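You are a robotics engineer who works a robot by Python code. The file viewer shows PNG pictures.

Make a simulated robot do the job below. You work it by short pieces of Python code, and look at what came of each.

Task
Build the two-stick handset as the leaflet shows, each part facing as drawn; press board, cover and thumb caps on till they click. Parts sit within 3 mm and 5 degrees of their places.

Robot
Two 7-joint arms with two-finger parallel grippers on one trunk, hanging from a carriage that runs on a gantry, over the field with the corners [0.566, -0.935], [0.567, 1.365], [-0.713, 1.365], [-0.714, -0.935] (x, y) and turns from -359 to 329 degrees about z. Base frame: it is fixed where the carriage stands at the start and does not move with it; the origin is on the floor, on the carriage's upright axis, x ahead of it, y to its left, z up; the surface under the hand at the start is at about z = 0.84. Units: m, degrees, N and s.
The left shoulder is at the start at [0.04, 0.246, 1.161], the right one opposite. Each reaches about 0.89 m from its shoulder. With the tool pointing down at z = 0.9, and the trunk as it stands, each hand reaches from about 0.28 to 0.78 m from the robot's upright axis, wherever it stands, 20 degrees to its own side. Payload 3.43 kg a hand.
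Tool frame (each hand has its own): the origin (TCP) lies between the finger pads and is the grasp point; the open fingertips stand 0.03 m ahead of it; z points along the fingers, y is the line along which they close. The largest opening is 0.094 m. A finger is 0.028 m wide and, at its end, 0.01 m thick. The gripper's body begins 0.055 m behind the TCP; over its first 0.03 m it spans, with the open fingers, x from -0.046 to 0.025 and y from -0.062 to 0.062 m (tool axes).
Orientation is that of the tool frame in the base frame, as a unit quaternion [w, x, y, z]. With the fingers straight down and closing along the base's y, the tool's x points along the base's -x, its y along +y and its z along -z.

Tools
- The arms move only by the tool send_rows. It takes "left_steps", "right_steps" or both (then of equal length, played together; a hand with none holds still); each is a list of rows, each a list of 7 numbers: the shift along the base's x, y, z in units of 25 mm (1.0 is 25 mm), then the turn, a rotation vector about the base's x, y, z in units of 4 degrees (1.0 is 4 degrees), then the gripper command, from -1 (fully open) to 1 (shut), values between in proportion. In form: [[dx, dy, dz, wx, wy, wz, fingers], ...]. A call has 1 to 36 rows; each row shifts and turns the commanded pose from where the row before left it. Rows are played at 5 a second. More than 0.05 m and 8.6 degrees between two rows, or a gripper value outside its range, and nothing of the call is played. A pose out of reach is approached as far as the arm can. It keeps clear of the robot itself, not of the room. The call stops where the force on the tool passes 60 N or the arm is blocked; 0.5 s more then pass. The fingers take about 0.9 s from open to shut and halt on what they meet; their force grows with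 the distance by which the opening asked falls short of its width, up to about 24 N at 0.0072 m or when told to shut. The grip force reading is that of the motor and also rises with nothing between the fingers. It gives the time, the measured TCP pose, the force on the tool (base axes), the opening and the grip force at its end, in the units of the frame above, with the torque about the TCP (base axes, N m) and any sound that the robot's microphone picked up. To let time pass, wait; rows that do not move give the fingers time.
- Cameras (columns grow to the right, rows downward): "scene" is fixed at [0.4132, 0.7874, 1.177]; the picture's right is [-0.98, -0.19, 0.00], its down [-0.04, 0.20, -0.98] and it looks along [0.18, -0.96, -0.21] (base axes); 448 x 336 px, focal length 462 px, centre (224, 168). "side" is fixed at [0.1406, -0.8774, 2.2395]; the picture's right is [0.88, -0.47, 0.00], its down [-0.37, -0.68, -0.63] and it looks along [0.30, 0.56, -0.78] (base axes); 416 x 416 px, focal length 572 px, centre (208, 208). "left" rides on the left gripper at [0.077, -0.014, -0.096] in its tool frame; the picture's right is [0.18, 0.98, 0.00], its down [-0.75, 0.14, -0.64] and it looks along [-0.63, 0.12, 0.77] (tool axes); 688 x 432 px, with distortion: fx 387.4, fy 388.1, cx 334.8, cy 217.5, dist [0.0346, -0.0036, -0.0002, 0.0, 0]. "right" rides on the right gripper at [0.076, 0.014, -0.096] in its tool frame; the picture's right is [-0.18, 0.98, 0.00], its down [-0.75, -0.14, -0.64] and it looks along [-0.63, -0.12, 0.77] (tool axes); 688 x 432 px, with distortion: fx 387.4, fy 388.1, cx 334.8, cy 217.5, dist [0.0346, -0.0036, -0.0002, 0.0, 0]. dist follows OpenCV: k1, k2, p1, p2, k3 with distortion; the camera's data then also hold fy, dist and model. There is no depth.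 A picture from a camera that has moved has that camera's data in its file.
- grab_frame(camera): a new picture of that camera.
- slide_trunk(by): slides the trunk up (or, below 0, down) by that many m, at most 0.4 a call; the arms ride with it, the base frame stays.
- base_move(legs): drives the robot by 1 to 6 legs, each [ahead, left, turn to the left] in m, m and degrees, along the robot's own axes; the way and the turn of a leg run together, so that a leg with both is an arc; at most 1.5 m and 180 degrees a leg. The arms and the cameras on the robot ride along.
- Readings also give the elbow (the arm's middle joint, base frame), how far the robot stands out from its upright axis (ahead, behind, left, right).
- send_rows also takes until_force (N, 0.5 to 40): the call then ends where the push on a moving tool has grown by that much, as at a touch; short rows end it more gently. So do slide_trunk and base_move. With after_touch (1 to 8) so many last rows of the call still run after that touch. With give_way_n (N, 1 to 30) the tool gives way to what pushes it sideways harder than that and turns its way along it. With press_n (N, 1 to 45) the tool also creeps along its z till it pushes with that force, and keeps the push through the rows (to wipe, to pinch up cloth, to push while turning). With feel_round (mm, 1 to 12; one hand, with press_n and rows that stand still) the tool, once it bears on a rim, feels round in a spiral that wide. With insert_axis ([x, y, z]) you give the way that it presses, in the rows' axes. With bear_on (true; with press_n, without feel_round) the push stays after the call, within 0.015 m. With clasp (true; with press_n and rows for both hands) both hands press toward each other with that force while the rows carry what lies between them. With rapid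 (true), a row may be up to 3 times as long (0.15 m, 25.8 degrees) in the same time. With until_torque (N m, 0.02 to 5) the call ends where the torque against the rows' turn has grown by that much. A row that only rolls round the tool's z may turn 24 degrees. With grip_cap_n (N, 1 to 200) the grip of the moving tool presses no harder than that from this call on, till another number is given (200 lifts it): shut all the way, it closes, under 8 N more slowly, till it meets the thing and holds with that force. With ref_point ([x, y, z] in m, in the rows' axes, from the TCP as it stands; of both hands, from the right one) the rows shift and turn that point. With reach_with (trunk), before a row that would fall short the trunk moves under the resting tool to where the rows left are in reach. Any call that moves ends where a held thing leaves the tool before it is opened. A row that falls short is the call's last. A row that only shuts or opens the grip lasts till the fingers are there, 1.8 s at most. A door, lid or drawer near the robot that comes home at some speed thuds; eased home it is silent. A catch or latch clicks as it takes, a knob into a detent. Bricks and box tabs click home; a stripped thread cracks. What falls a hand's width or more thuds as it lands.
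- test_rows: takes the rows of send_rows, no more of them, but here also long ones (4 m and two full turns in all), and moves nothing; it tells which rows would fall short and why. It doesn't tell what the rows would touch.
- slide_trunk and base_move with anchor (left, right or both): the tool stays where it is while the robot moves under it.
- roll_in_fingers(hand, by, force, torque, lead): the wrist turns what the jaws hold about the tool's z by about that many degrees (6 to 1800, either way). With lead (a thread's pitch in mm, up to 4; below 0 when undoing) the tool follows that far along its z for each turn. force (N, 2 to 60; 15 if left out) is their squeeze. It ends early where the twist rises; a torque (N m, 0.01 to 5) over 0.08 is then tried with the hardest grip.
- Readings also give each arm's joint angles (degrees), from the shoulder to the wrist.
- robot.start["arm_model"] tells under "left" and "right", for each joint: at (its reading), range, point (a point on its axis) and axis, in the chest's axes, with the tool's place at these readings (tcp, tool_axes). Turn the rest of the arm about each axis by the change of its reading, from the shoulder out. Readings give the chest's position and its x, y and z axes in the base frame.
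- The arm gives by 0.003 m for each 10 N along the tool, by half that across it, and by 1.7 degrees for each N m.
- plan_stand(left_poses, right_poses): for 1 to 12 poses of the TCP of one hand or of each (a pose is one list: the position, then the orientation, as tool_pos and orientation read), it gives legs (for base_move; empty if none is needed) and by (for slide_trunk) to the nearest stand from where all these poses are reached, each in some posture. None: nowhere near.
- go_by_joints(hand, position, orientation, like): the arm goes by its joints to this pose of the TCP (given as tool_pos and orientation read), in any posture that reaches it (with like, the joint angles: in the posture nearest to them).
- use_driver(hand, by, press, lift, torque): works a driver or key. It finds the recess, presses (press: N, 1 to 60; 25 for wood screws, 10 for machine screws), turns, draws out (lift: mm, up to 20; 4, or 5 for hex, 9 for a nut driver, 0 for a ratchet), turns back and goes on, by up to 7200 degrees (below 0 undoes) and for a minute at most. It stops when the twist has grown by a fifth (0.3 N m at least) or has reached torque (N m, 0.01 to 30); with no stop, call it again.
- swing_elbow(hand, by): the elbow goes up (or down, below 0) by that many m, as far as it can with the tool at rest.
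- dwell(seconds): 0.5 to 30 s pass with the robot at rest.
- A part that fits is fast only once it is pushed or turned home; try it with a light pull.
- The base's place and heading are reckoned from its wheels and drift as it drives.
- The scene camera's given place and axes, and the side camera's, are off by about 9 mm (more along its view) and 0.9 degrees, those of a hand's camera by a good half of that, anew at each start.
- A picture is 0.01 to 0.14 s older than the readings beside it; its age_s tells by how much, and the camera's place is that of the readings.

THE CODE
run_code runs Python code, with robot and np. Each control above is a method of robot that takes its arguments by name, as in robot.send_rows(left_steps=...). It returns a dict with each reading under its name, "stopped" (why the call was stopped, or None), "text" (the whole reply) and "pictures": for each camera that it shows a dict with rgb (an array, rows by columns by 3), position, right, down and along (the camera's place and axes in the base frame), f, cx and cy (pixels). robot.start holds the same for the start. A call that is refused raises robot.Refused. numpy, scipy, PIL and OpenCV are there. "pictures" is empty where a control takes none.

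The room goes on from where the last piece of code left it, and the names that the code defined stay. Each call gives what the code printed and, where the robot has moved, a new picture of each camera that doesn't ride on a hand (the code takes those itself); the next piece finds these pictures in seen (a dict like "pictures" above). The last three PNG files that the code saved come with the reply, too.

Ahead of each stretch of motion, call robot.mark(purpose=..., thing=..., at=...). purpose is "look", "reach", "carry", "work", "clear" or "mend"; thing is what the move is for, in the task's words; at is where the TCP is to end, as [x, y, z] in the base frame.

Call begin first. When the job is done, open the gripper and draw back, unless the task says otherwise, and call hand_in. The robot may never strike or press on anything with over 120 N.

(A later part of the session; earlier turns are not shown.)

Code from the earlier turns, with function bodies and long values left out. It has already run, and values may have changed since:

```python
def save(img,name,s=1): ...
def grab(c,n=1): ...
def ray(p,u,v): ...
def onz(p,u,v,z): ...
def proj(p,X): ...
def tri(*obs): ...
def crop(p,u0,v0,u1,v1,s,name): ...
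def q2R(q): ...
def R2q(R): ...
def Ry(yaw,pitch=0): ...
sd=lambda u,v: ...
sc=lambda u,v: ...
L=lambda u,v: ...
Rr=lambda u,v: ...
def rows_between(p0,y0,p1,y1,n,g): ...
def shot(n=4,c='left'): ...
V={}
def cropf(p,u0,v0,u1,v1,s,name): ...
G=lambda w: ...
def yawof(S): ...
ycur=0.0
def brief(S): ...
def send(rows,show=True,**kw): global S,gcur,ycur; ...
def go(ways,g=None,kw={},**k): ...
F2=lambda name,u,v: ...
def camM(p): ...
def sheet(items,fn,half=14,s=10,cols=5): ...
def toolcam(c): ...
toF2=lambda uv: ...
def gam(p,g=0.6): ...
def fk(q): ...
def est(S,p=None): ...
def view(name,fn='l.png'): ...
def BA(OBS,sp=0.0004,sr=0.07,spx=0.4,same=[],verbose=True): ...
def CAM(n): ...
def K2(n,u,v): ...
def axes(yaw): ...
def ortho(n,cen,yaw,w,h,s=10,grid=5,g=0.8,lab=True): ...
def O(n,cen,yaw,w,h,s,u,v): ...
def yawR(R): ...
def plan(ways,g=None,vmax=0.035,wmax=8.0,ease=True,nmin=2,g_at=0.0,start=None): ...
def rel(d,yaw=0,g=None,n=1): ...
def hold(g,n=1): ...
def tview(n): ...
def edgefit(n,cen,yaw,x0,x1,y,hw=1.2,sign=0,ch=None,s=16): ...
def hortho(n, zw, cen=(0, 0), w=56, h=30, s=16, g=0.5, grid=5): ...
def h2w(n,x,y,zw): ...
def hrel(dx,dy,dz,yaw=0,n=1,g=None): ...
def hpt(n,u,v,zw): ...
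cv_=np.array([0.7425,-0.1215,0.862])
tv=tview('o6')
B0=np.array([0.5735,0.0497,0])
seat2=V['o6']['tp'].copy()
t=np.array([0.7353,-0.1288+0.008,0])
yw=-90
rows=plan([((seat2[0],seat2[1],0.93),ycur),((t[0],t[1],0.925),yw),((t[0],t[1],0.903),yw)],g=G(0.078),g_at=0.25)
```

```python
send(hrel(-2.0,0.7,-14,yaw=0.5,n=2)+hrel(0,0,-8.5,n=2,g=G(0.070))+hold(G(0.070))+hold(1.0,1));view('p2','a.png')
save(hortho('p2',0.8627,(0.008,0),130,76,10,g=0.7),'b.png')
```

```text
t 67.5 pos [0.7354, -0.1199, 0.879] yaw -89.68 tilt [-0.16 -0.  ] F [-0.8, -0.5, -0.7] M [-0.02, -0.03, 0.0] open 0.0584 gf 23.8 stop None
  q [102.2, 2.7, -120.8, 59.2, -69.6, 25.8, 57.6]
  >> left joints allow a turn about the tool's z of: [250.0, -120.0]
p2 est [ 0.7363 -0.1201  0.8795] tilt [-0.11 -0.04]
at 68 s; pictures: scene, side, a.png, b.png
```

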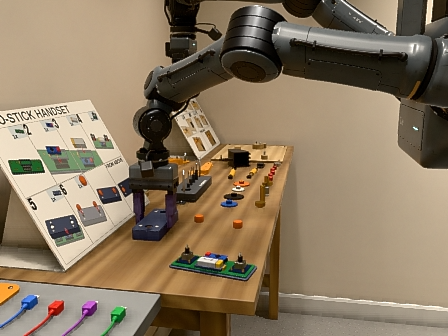

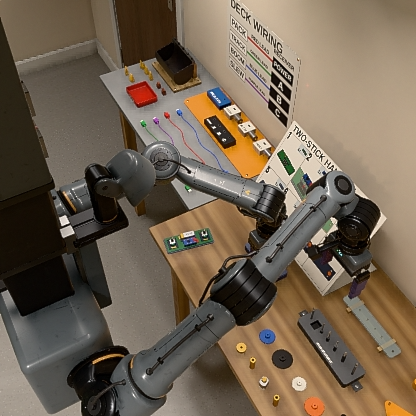

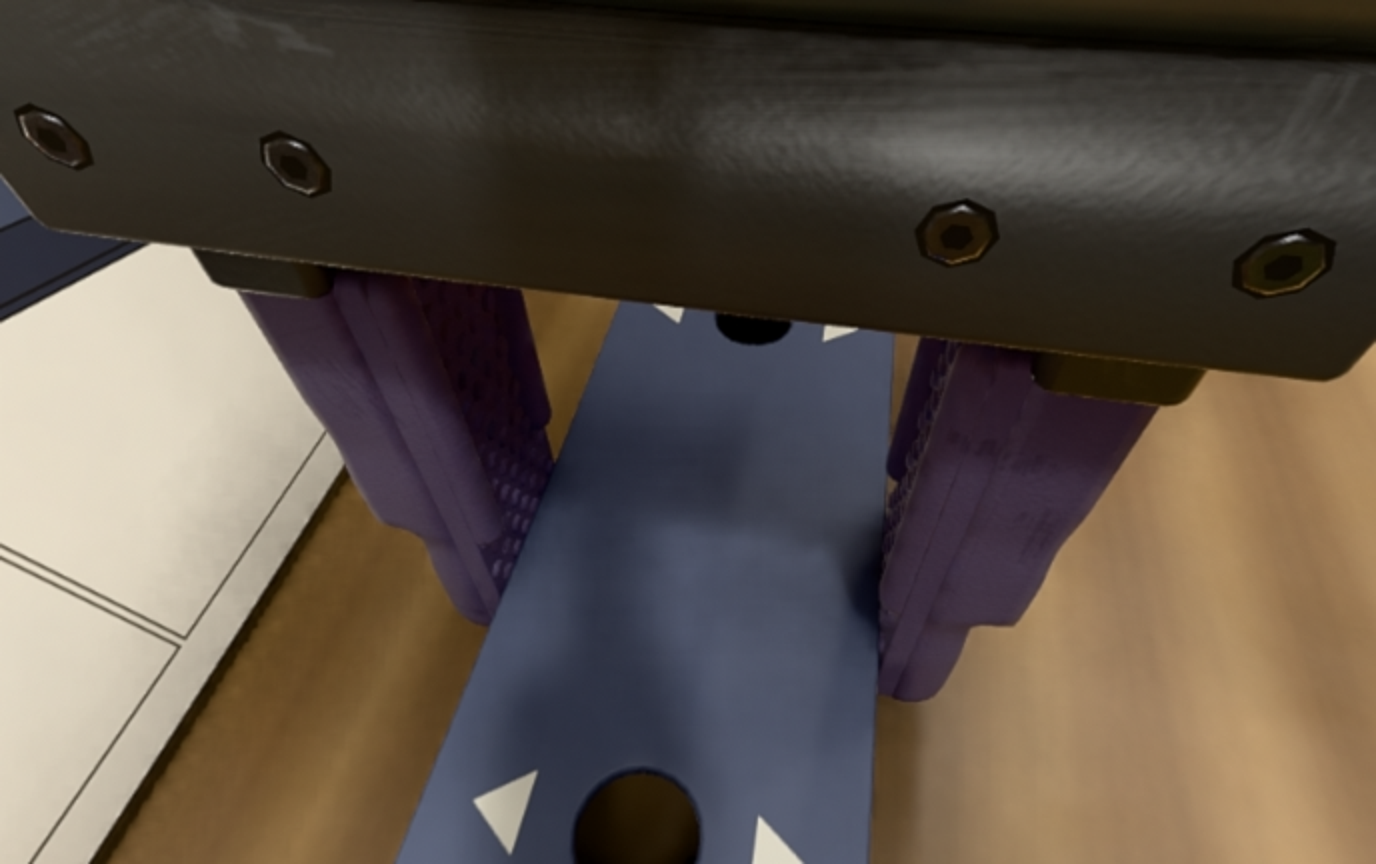

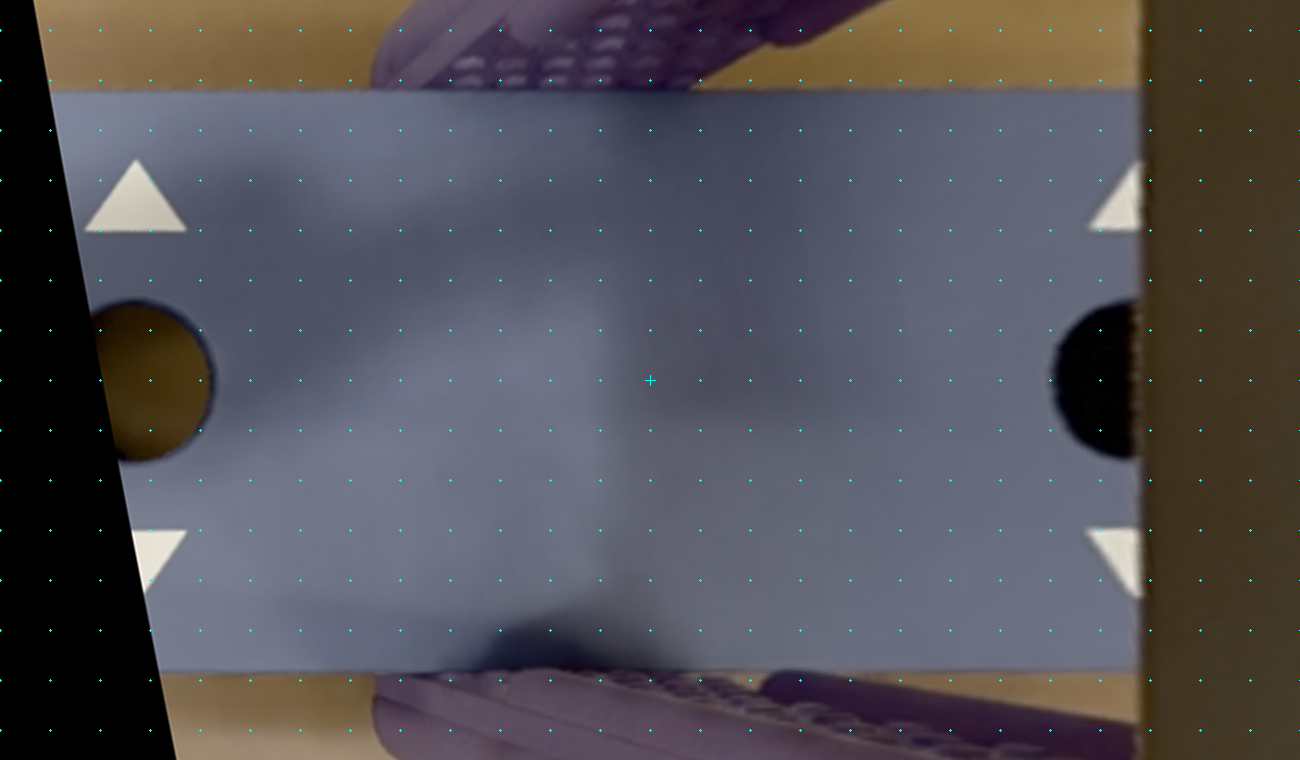

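```python
p0=V['p2']['tp'];t=np.array([0.5705,0.0503,0]);yw=-11.3
robot.mark(purpose='carry',thing='cover',at=[t[0],t[1],0.885])
go([((p0[0],p0[1],0.935),ycur),((t[0],t[1],0.94),yw),((t[0],t[1],0.915),yw)]);view('p3','a.png')
save(hortho('p3',V['p3']['tp'][2]-0.0168,(0.008,0),130,76,10,g=0.6),'b.png')
crop(grab('scene',4),150,215,280,295,9,'c.png')
```

```text
t 70.7 pos [0.5687, 0.0506, 0.9171] yaw -11.25 tilt [0. 0.] F [0.0, -0.5, -0.5] M [0.02, -0.02, -0.01] open 0.0584 gf 24.2 stop None
  q [116.9, 44.4, -120.8, 116.2, -71.7, 11.9, 147.0]
  >> left joints allow a turn about the tool's z of: [320.0, -20.0]
p3 est [0.569  0.0503 0.9156] tilt [0.03 0.1 ]
at 71 s; pictures: scene, side, a.png, b.png, c.png
```

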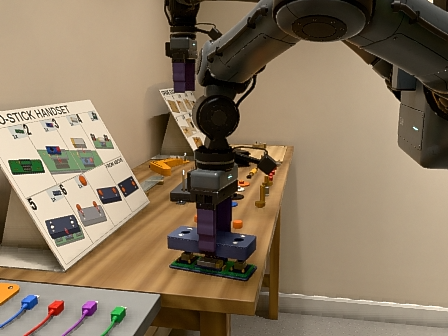

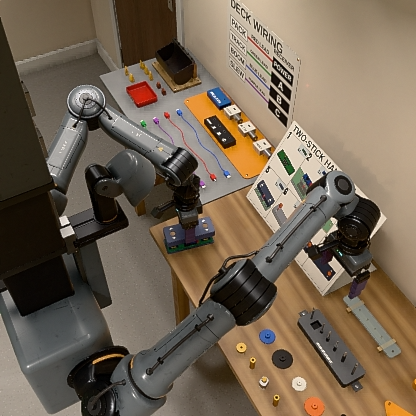

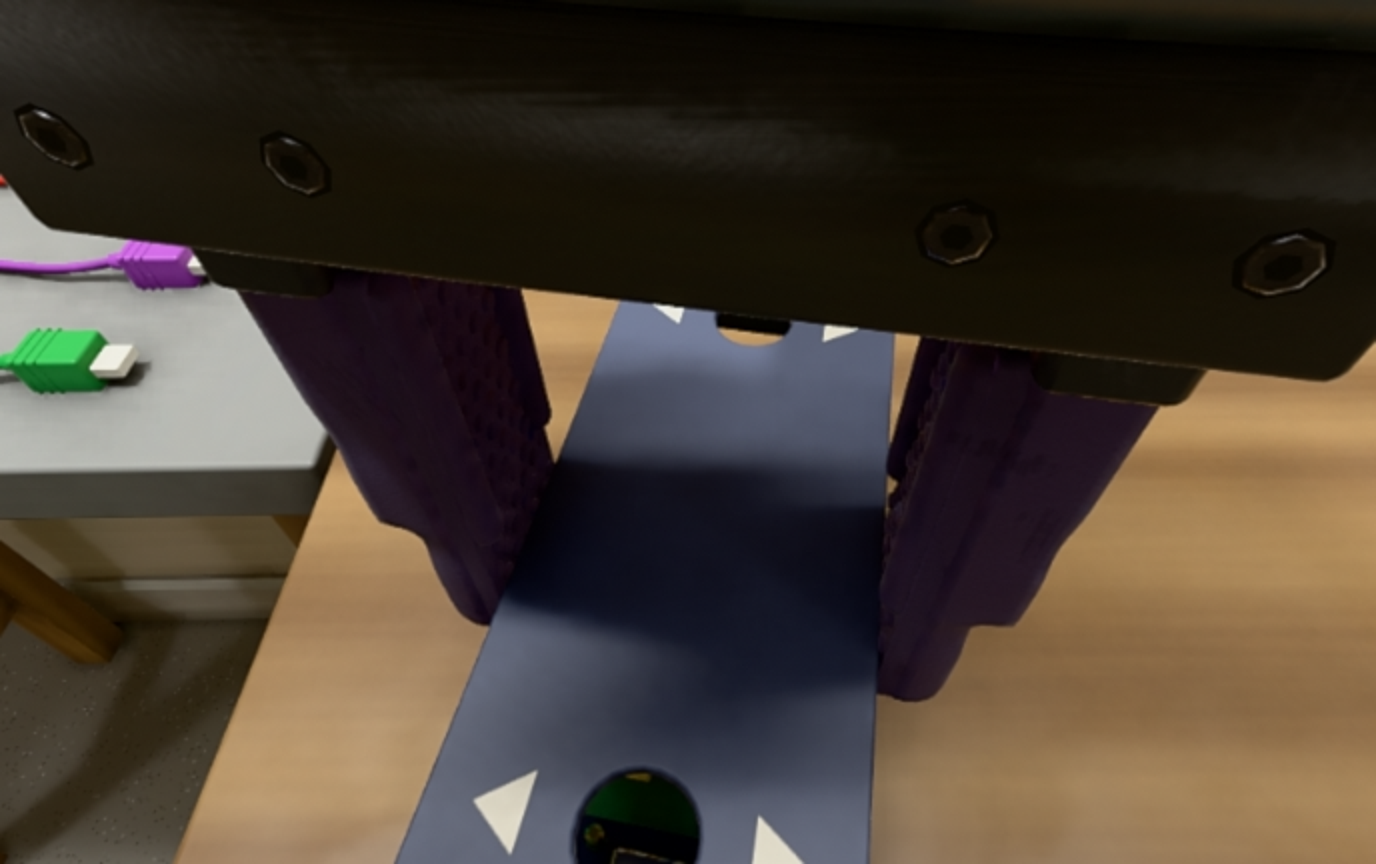

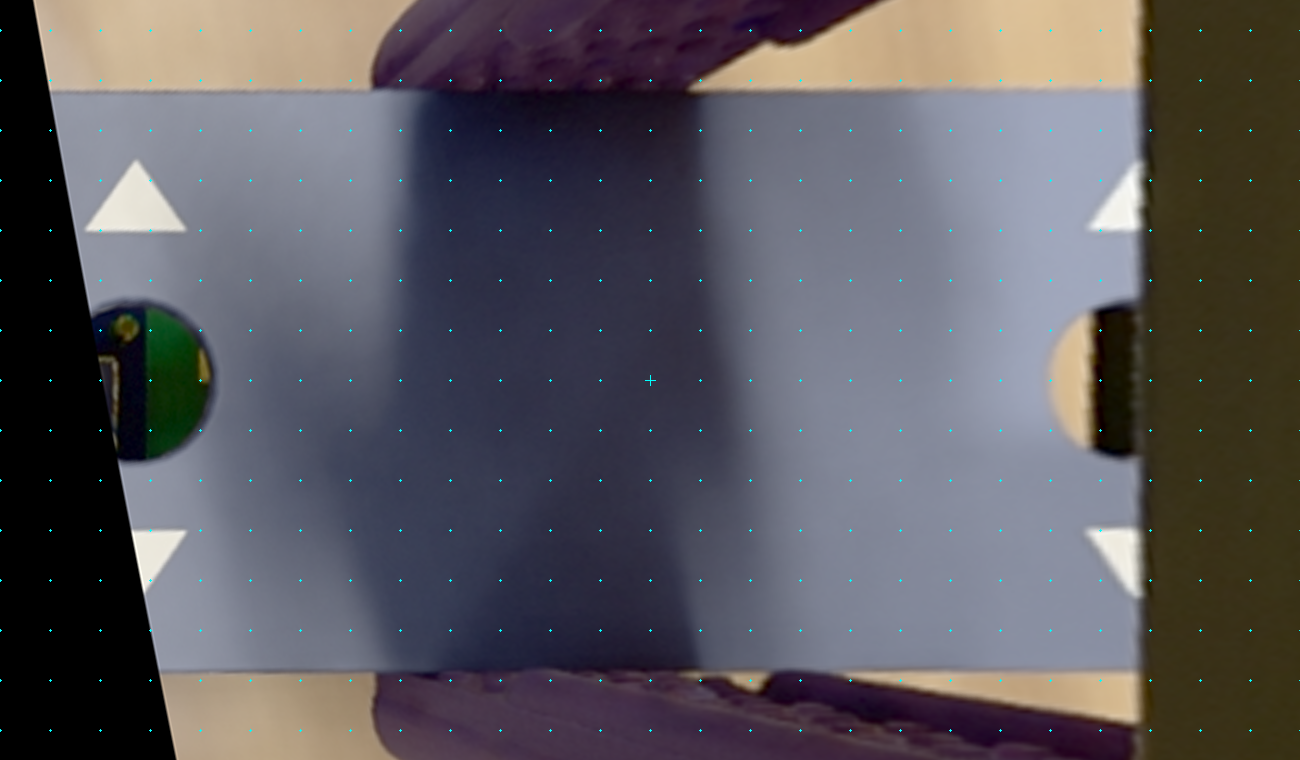

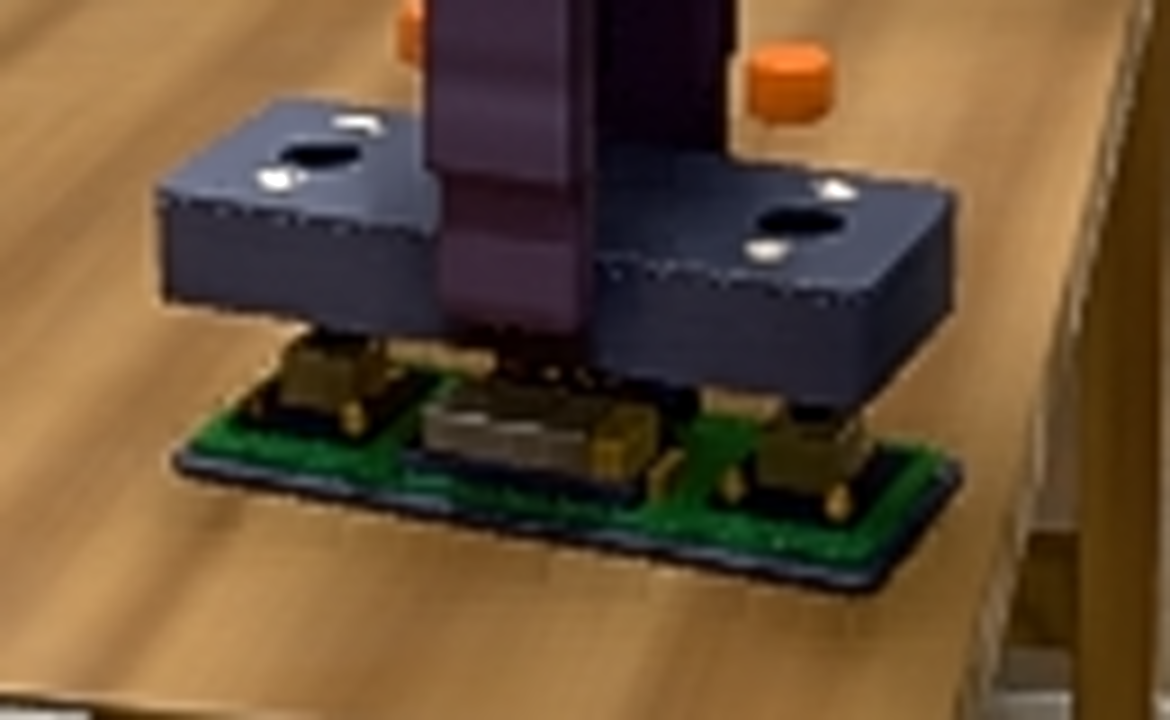

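```python
send(hrel(-2.6,0.2,-10,n=2)+hrel(0,0,-12,n=3),until_force=4);view('p4','a.png')
def holes(n,fn,zs=(None,0.8762,0.8685)):
    out=[]
    for z in zs:
        z=V[n]['tp'][2]-0.0168 if z is None else z
        out.append(np.vstack([hortho(n,z,(x,0),22,22,20,g=0.5) for x in (-0.0435,0.0565)]))
    save(np.hstack(out),fn)
holes('p4','b.png')
crop(grab('scene',4),150,215,280,295,9,'c.png')
```

```text
t 72.1 pos [0.5671, 0.0526, 0.8942] yaw -11.25 tilt [0.01 0.11] F [0.3, 0.4, -0.6] M [0.01, -0.01, 0.0] open 0.0584 gf 24.0 stop None
  q [114.4, 44.6, -121.6, 115.9, -70.2, 9.3, 146.5]
  >> left joints allow a turn about the tool's z of: [320.0, -20.0]
p4 est [0.5676 0.0526 0.8944] tilt [0.07 0.15]
at 72 s; pictures: scene, side, a.png, b.png, c.png
```

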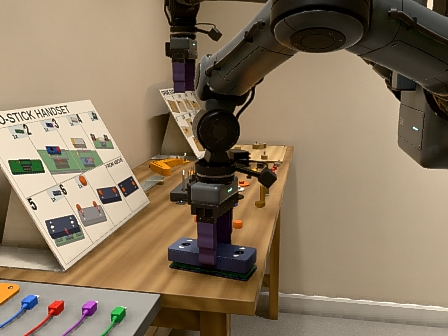

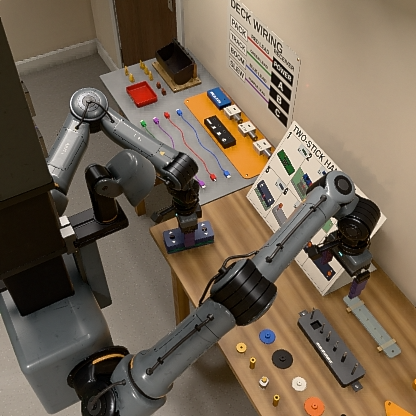

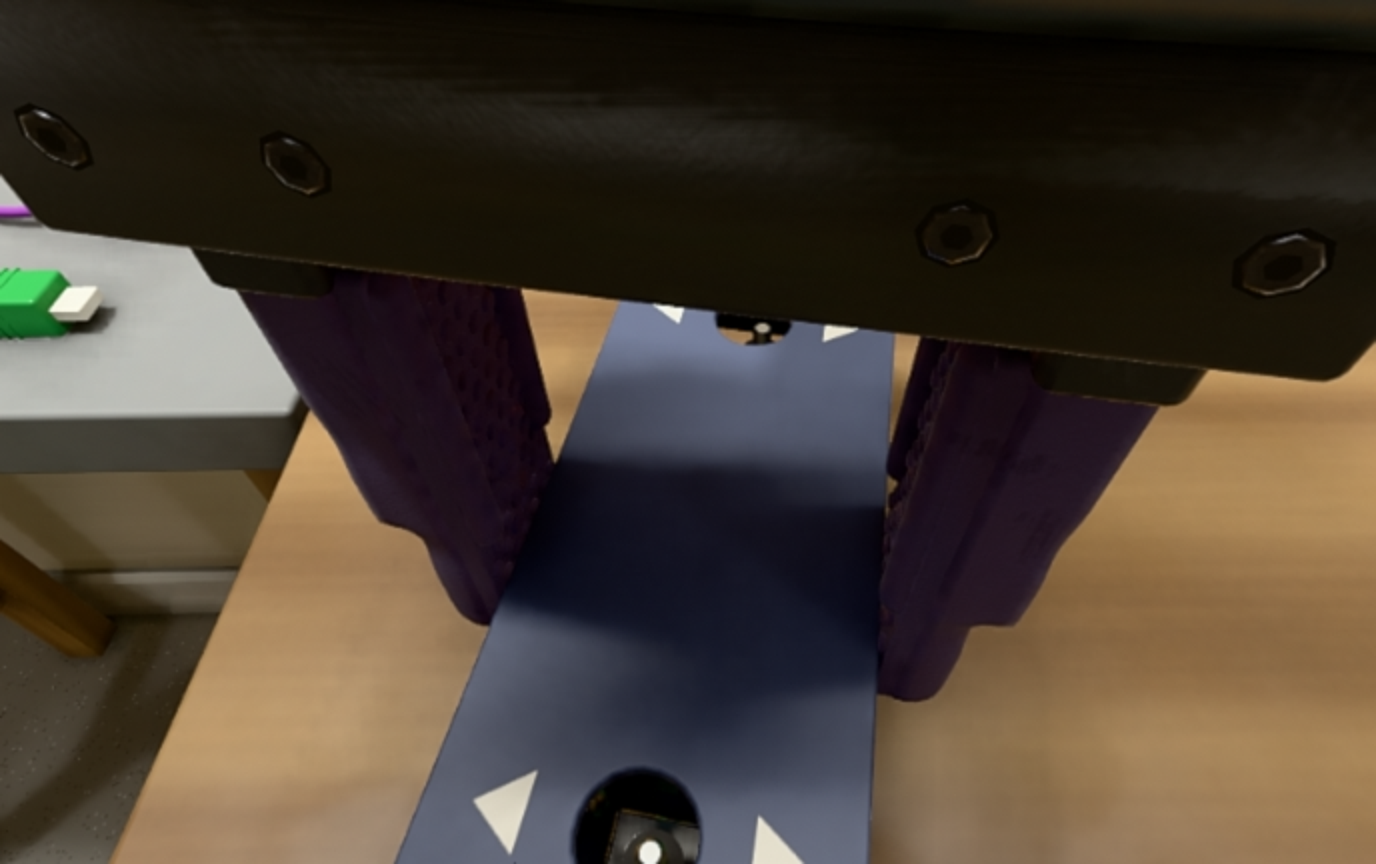

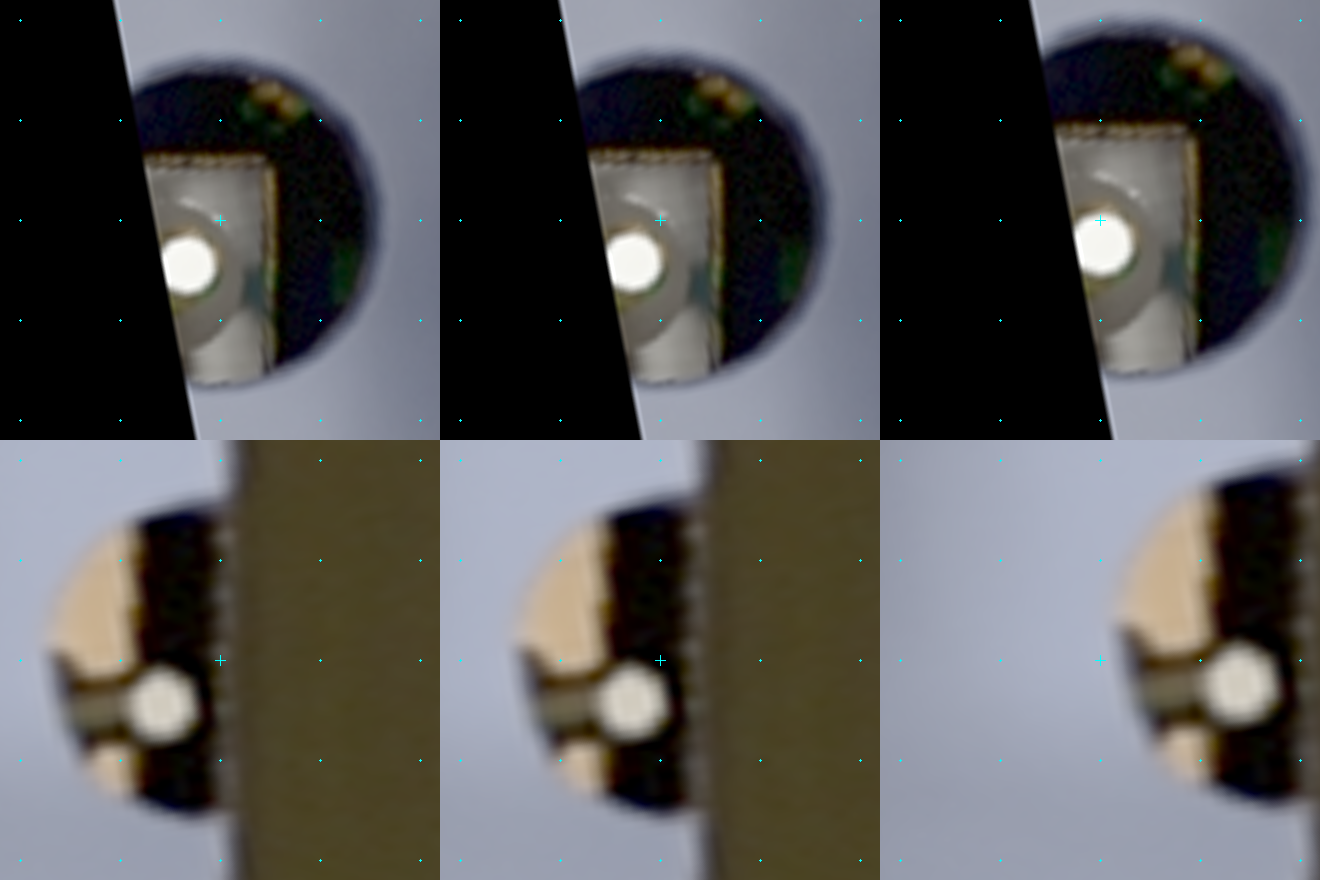

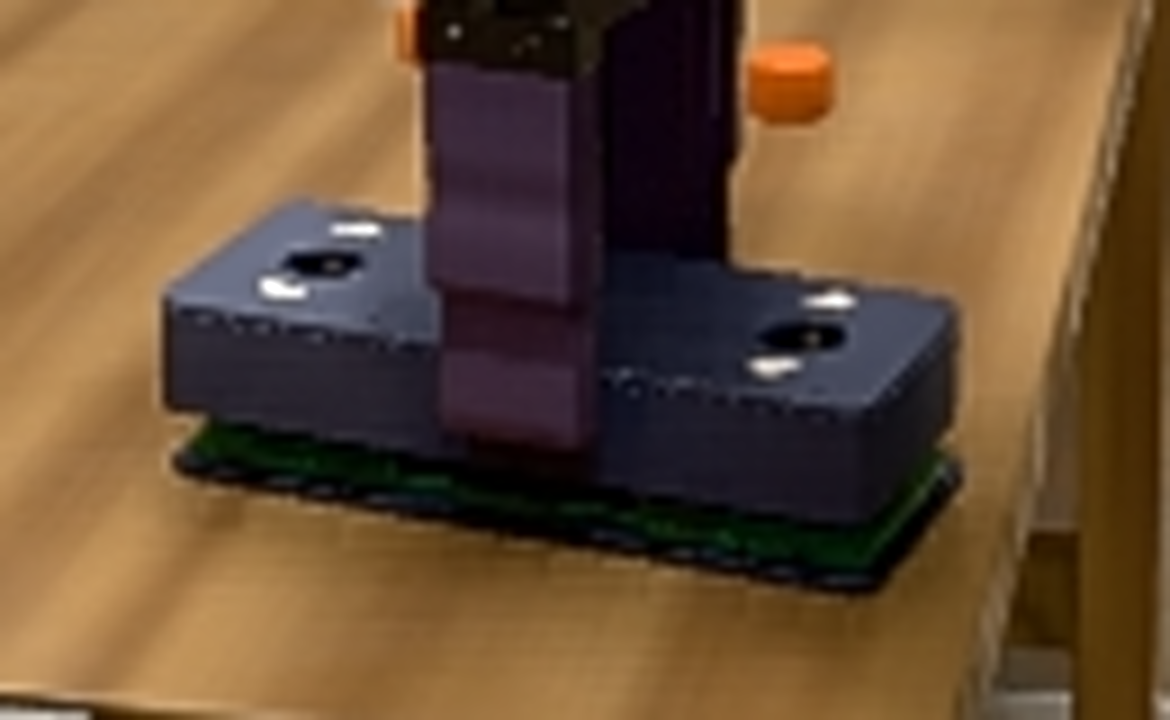

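```python
send(hrel(-1.5,-2.3,-2.5,n=1)+hrel(0,0,-2.5,n=1),until_force=4);view('p5',None)
holes('p5','b.png')
```

```text
t 73.0 pos [0.566, 0.0518, 0.8886] yaw -11.25 tilt [0. 0.] F [0.8, 0.3, -1.6] M [0.03, 0.01, 0.0] open 0.0584 gf 24.3 stop None
  q [113.6, 44.5, -121.7, 116.1, -69.8, 8.5, 146.8]
  >> left joints allow a turn about the tool's z of: [320.0, -20.0]
p5 est [0.5658 0.0513 0.8883] tilt [0.05 0.11]
at 73 s; pictures: scene, side, b.png
```

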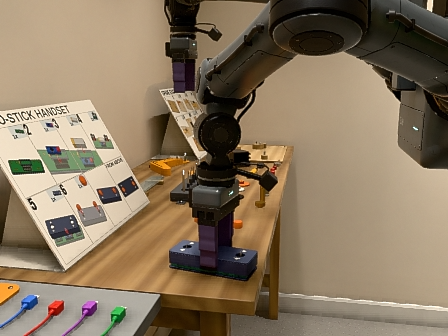

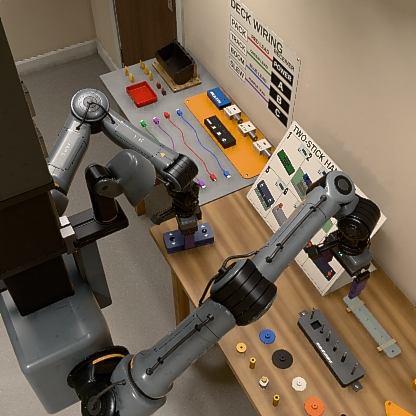

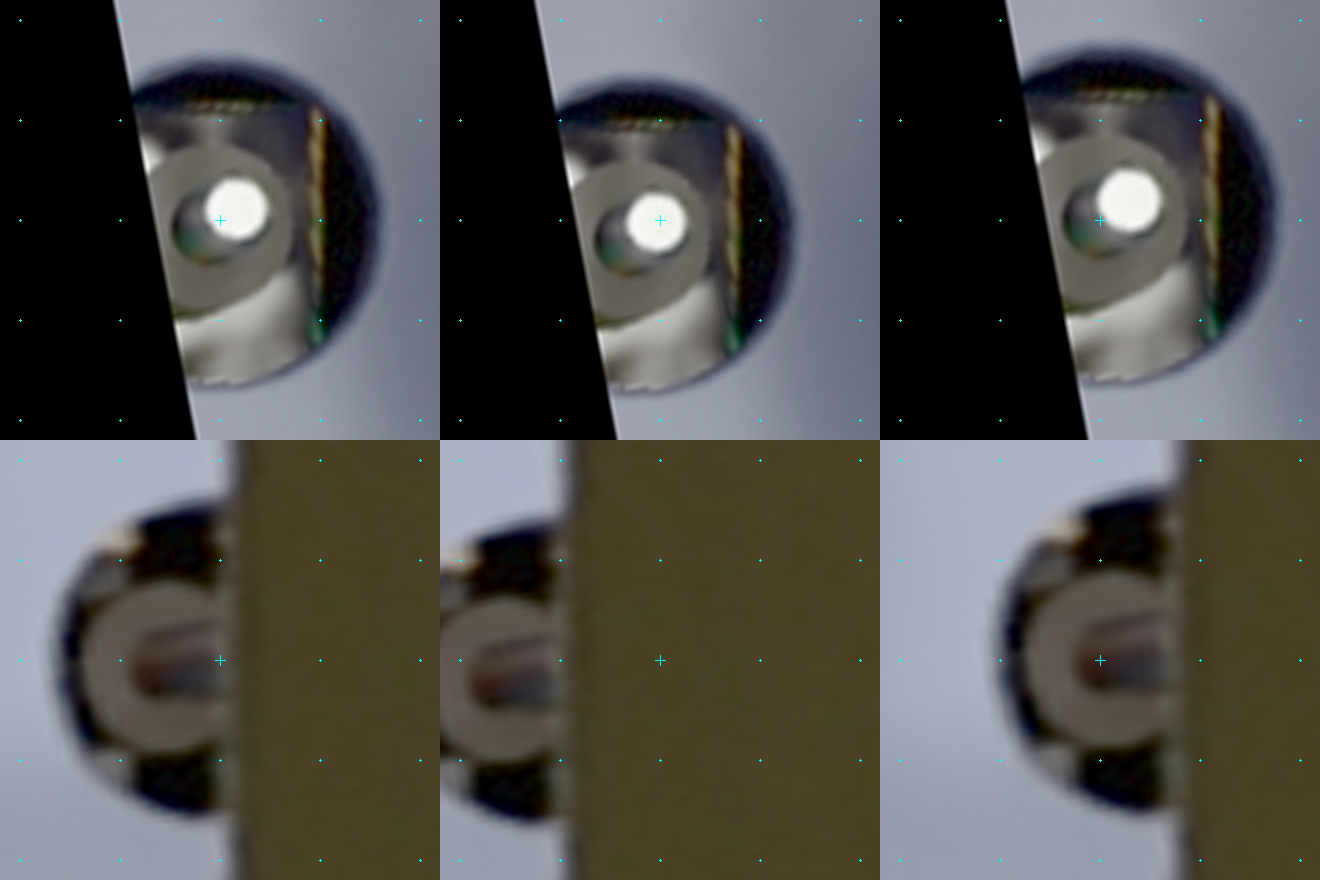

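```python
robot.mark(purpose='work',thing='cover',at=[0.566,0.0513,0.884])
send(hrel(-0.3,-0.1,-9.5,n=8)+hold(1.0,2),until_force=14);view('p6','a.png')
holes('p6','b.png')
crop(grab('scene',4),150,215,280,295,9,'c.png')
```

```text
t 75.1 pos [0.5645, 0.0508, 0.8829] yaw -11.14 tilt [0.25 0.21] F [-1.4, 0.4, 9.7] M [0.0, -0.01, 0.01] open 0.0584 gf 23.5 stop None
  q [112.9, 44.4, -121.7, 116.1, -69.4, 7.7, 146.9]
  >> left joints allow a turn about the tool's z of: [320.0, -20.0]
  >> heard: snap
p6 est [0.5656 0.0503 0.8833] tilt [0.26 0.18]
at 75 s; pictures: scene, side, a.png, b.png, c.png
```

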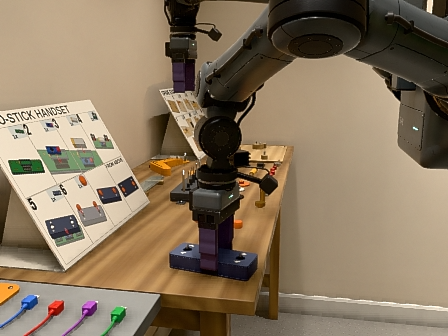

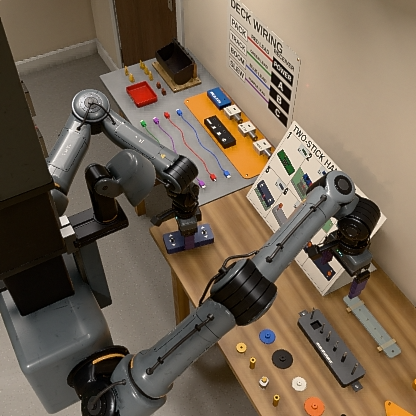

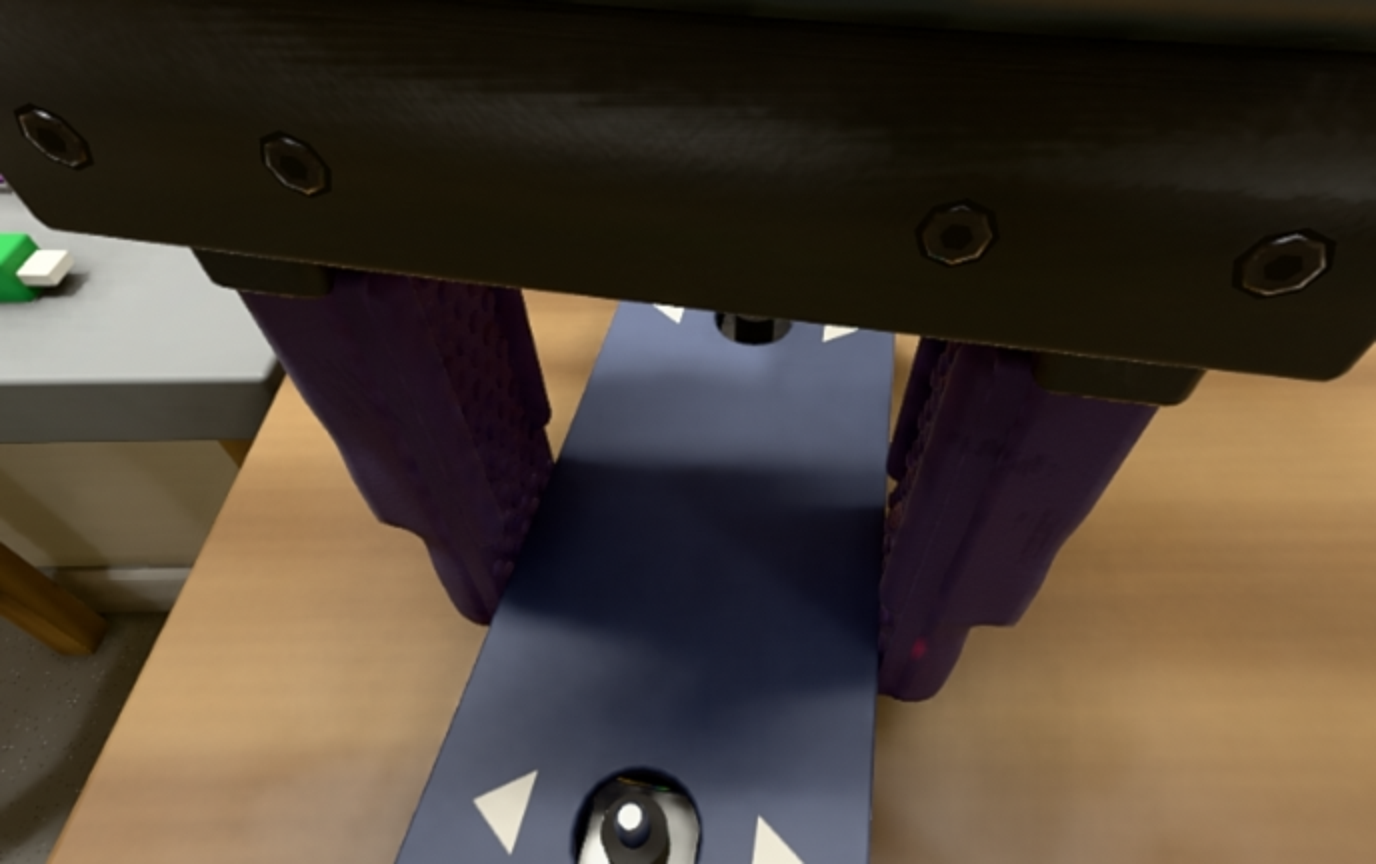

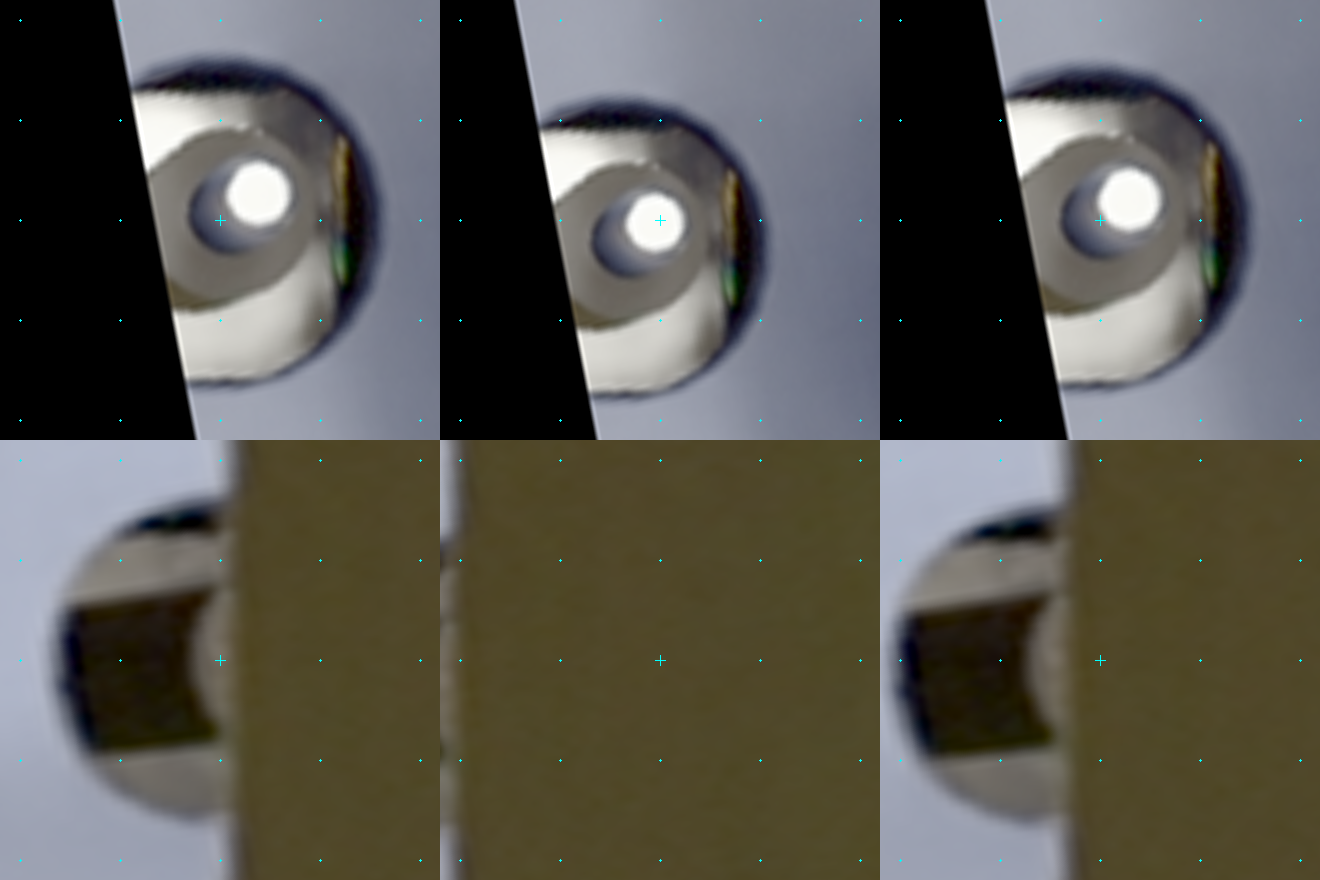

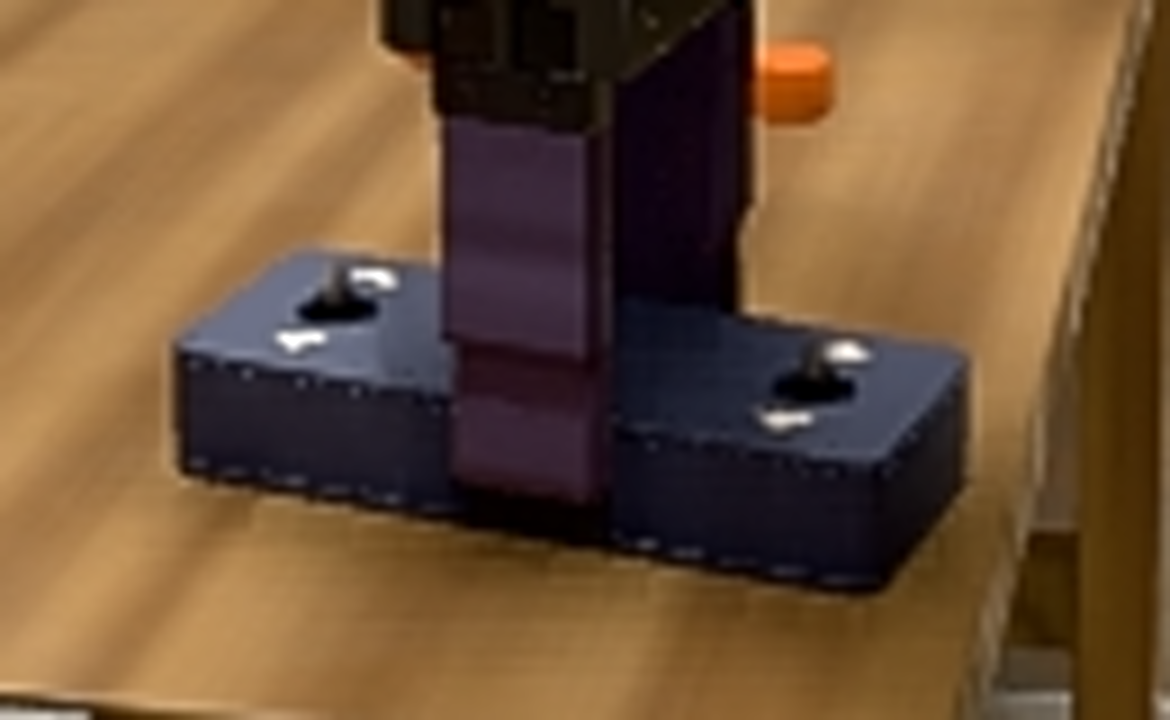

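```python
send(hrel(0,0,7.5,n=2)+hold(1.0,2));view('p7',None)
save(np.hstack([hortho(n,V[n]['tp'][2]-0.0168,(x,0),22,22,14,g=0.5) for n in ('p6','p7') for x in (-0.0435,0.0565)]),'b.png')
print(tri(K2('l2',1012,387),K2('m1',112,460)), tri(K2('l2',849,348),sd(796,785),sc(597,649)))
save(np.hstack([ortho('m1',(0.568,-0.174,0.853),0,44,44,10),ortho('l2',(0.568,-0.174,0.853),0,44,44,10),ortho('l2',(0.659,-0.194,0.853),0,44,44,10)]),'a.png')
```

```text
t 76.1 pos [0.5648, 0.0513, 0.8871] yaw -11.25 tilt [0.01 0.11] F [0.4, -1.0, -1.8] M [0.05, 0.01, -0.02] open 0.0584 gf 24.0 stop None
  q [114.0, 44.1, -122.7, 116.2, -68.9, 8.5, 147.1]
  >> left joints allow a turn about the tool's z of: [320.0, -20.0]
p7 est [0.5652 0.0505 0.8871] tilt [0.07 0.13]
(array([ 0.6097, -0.0663,  0.9603]), [0.0014, 0.0014]) (array([ 0.6566, -0.1965,  0.8493]), [0.0006, 0.0012, 0.0013])
at 76 s; pictures: scene, side, b.png, a.png
```

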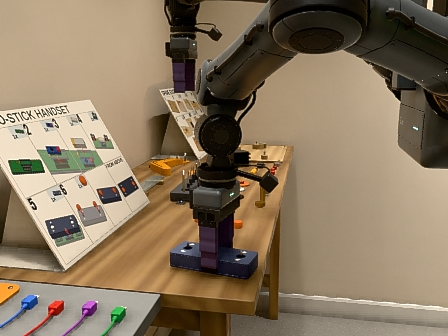

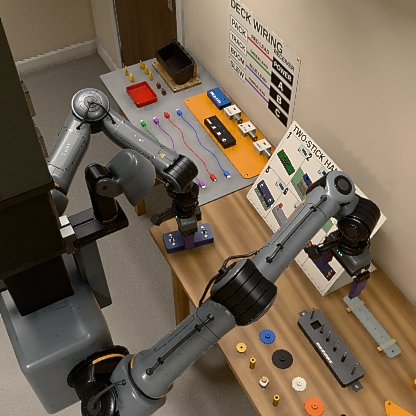

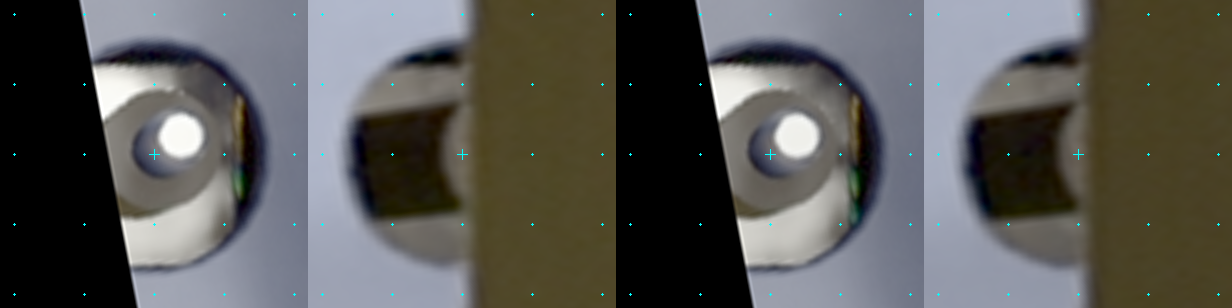

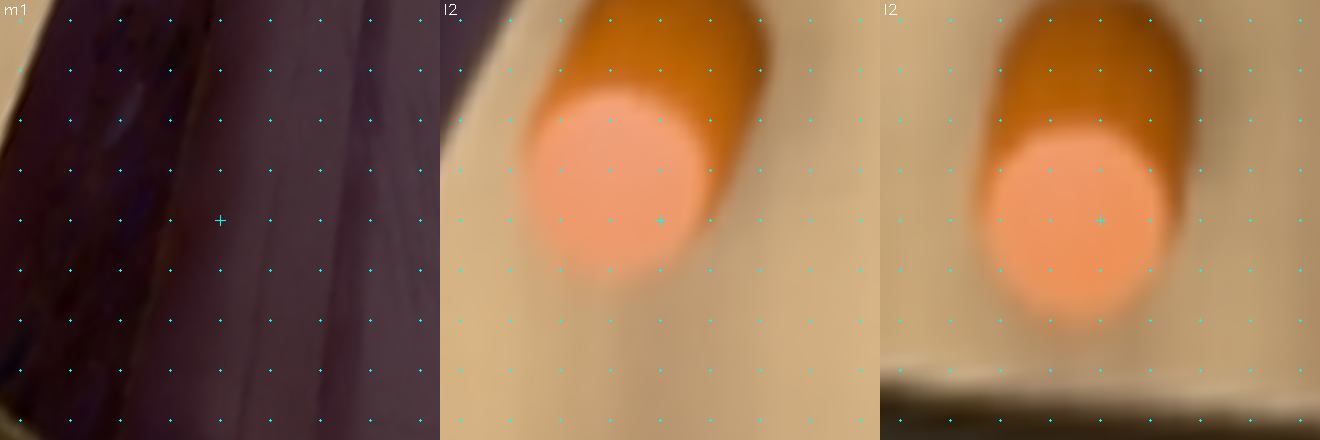

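```python
print(tri(K2('l2',849,349),K2('m1',110,460)))
send(hrel(0,0,-5,n=3),until_force=3);view('p8',None)
st1=h2w('p8',-43.5,0,0.8762);st2=h2w('p8',56.5,0,0.8762);print(st1,st2)
p0=V['p8']['tp']
robot.mark(purpose='clear',thing='cover',at=[p0[0],p0[1],0.925])
send(hold(G(0.072),1),show=False)
t=np.array([0.5635,-0.1705,0]);yw=-80
rows=plan([((p0[0],p0[1],0.93),ycur),((t[0],t[1],0.92),yw),((t[0],t[1],0.895),yw)],g=G(0.040),g_at=0.3)
robot.mark(purpose='reach',thing='thumb cap',at=[t[0],t[1],0.873])
send(rows);view('q1','a.png')
save(hortho('q1',0.853,(0,0),50,44,16,g=0.9),'b.png')
```

```text
(array([ 0.6573, -0.1898,  0.8559]), [0.0003, 0.0003])
t 77.4 pos [0.5644, 0.052, 0.8845] yaw -11.25 tilt [0.13 0.1 ] F [-0.7, 0.6, -0.7] M [-0.04, -0.01, 0.02] open 0.0584 gf 23.7 stop stopped in row 3 (left hand): the force on the tool changed by as much as was asked; the commanded pose now lies on the row's line, as far along as the tool got
  q [113.6, 44.3, -122.7, 116.2, -68.7, 8.1, 146.9]
  >> left joints allow a turn about the tool's z of: [320.0, -20.0]
  >> stopped in row 3 (left hand): the force on the tool changed by as much as was asked; the commanded pose now lies on the row's line, as far along as the tool got
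p8 est [0.5649 0.0511 0.8843] tilt [0.11 0.09]
[0.5222 0.0596 0.8761] [0.6203 0.0401 0.8763]
t 80.8 pos [0.561, -0.1691, 0.8954] yaw -80.02 tilt [0.21 0.42] F [0.9, 0.2, -0.5] M [-0.02, 0.01, 0.02] open 0.0402 gf 0.0 stop None
  q [112.5, 9.2, -116.6, 104.1, -63.1, 16.0, 103.0]
  >> left joints allow a turn about the tool's z of: [290.0, -70.0]
q1 est [ 0.5629 -0.1701  0.8962] tilt [0.21 0.38]
at 81 s; pictures: scene, side, a.png, b.png
```

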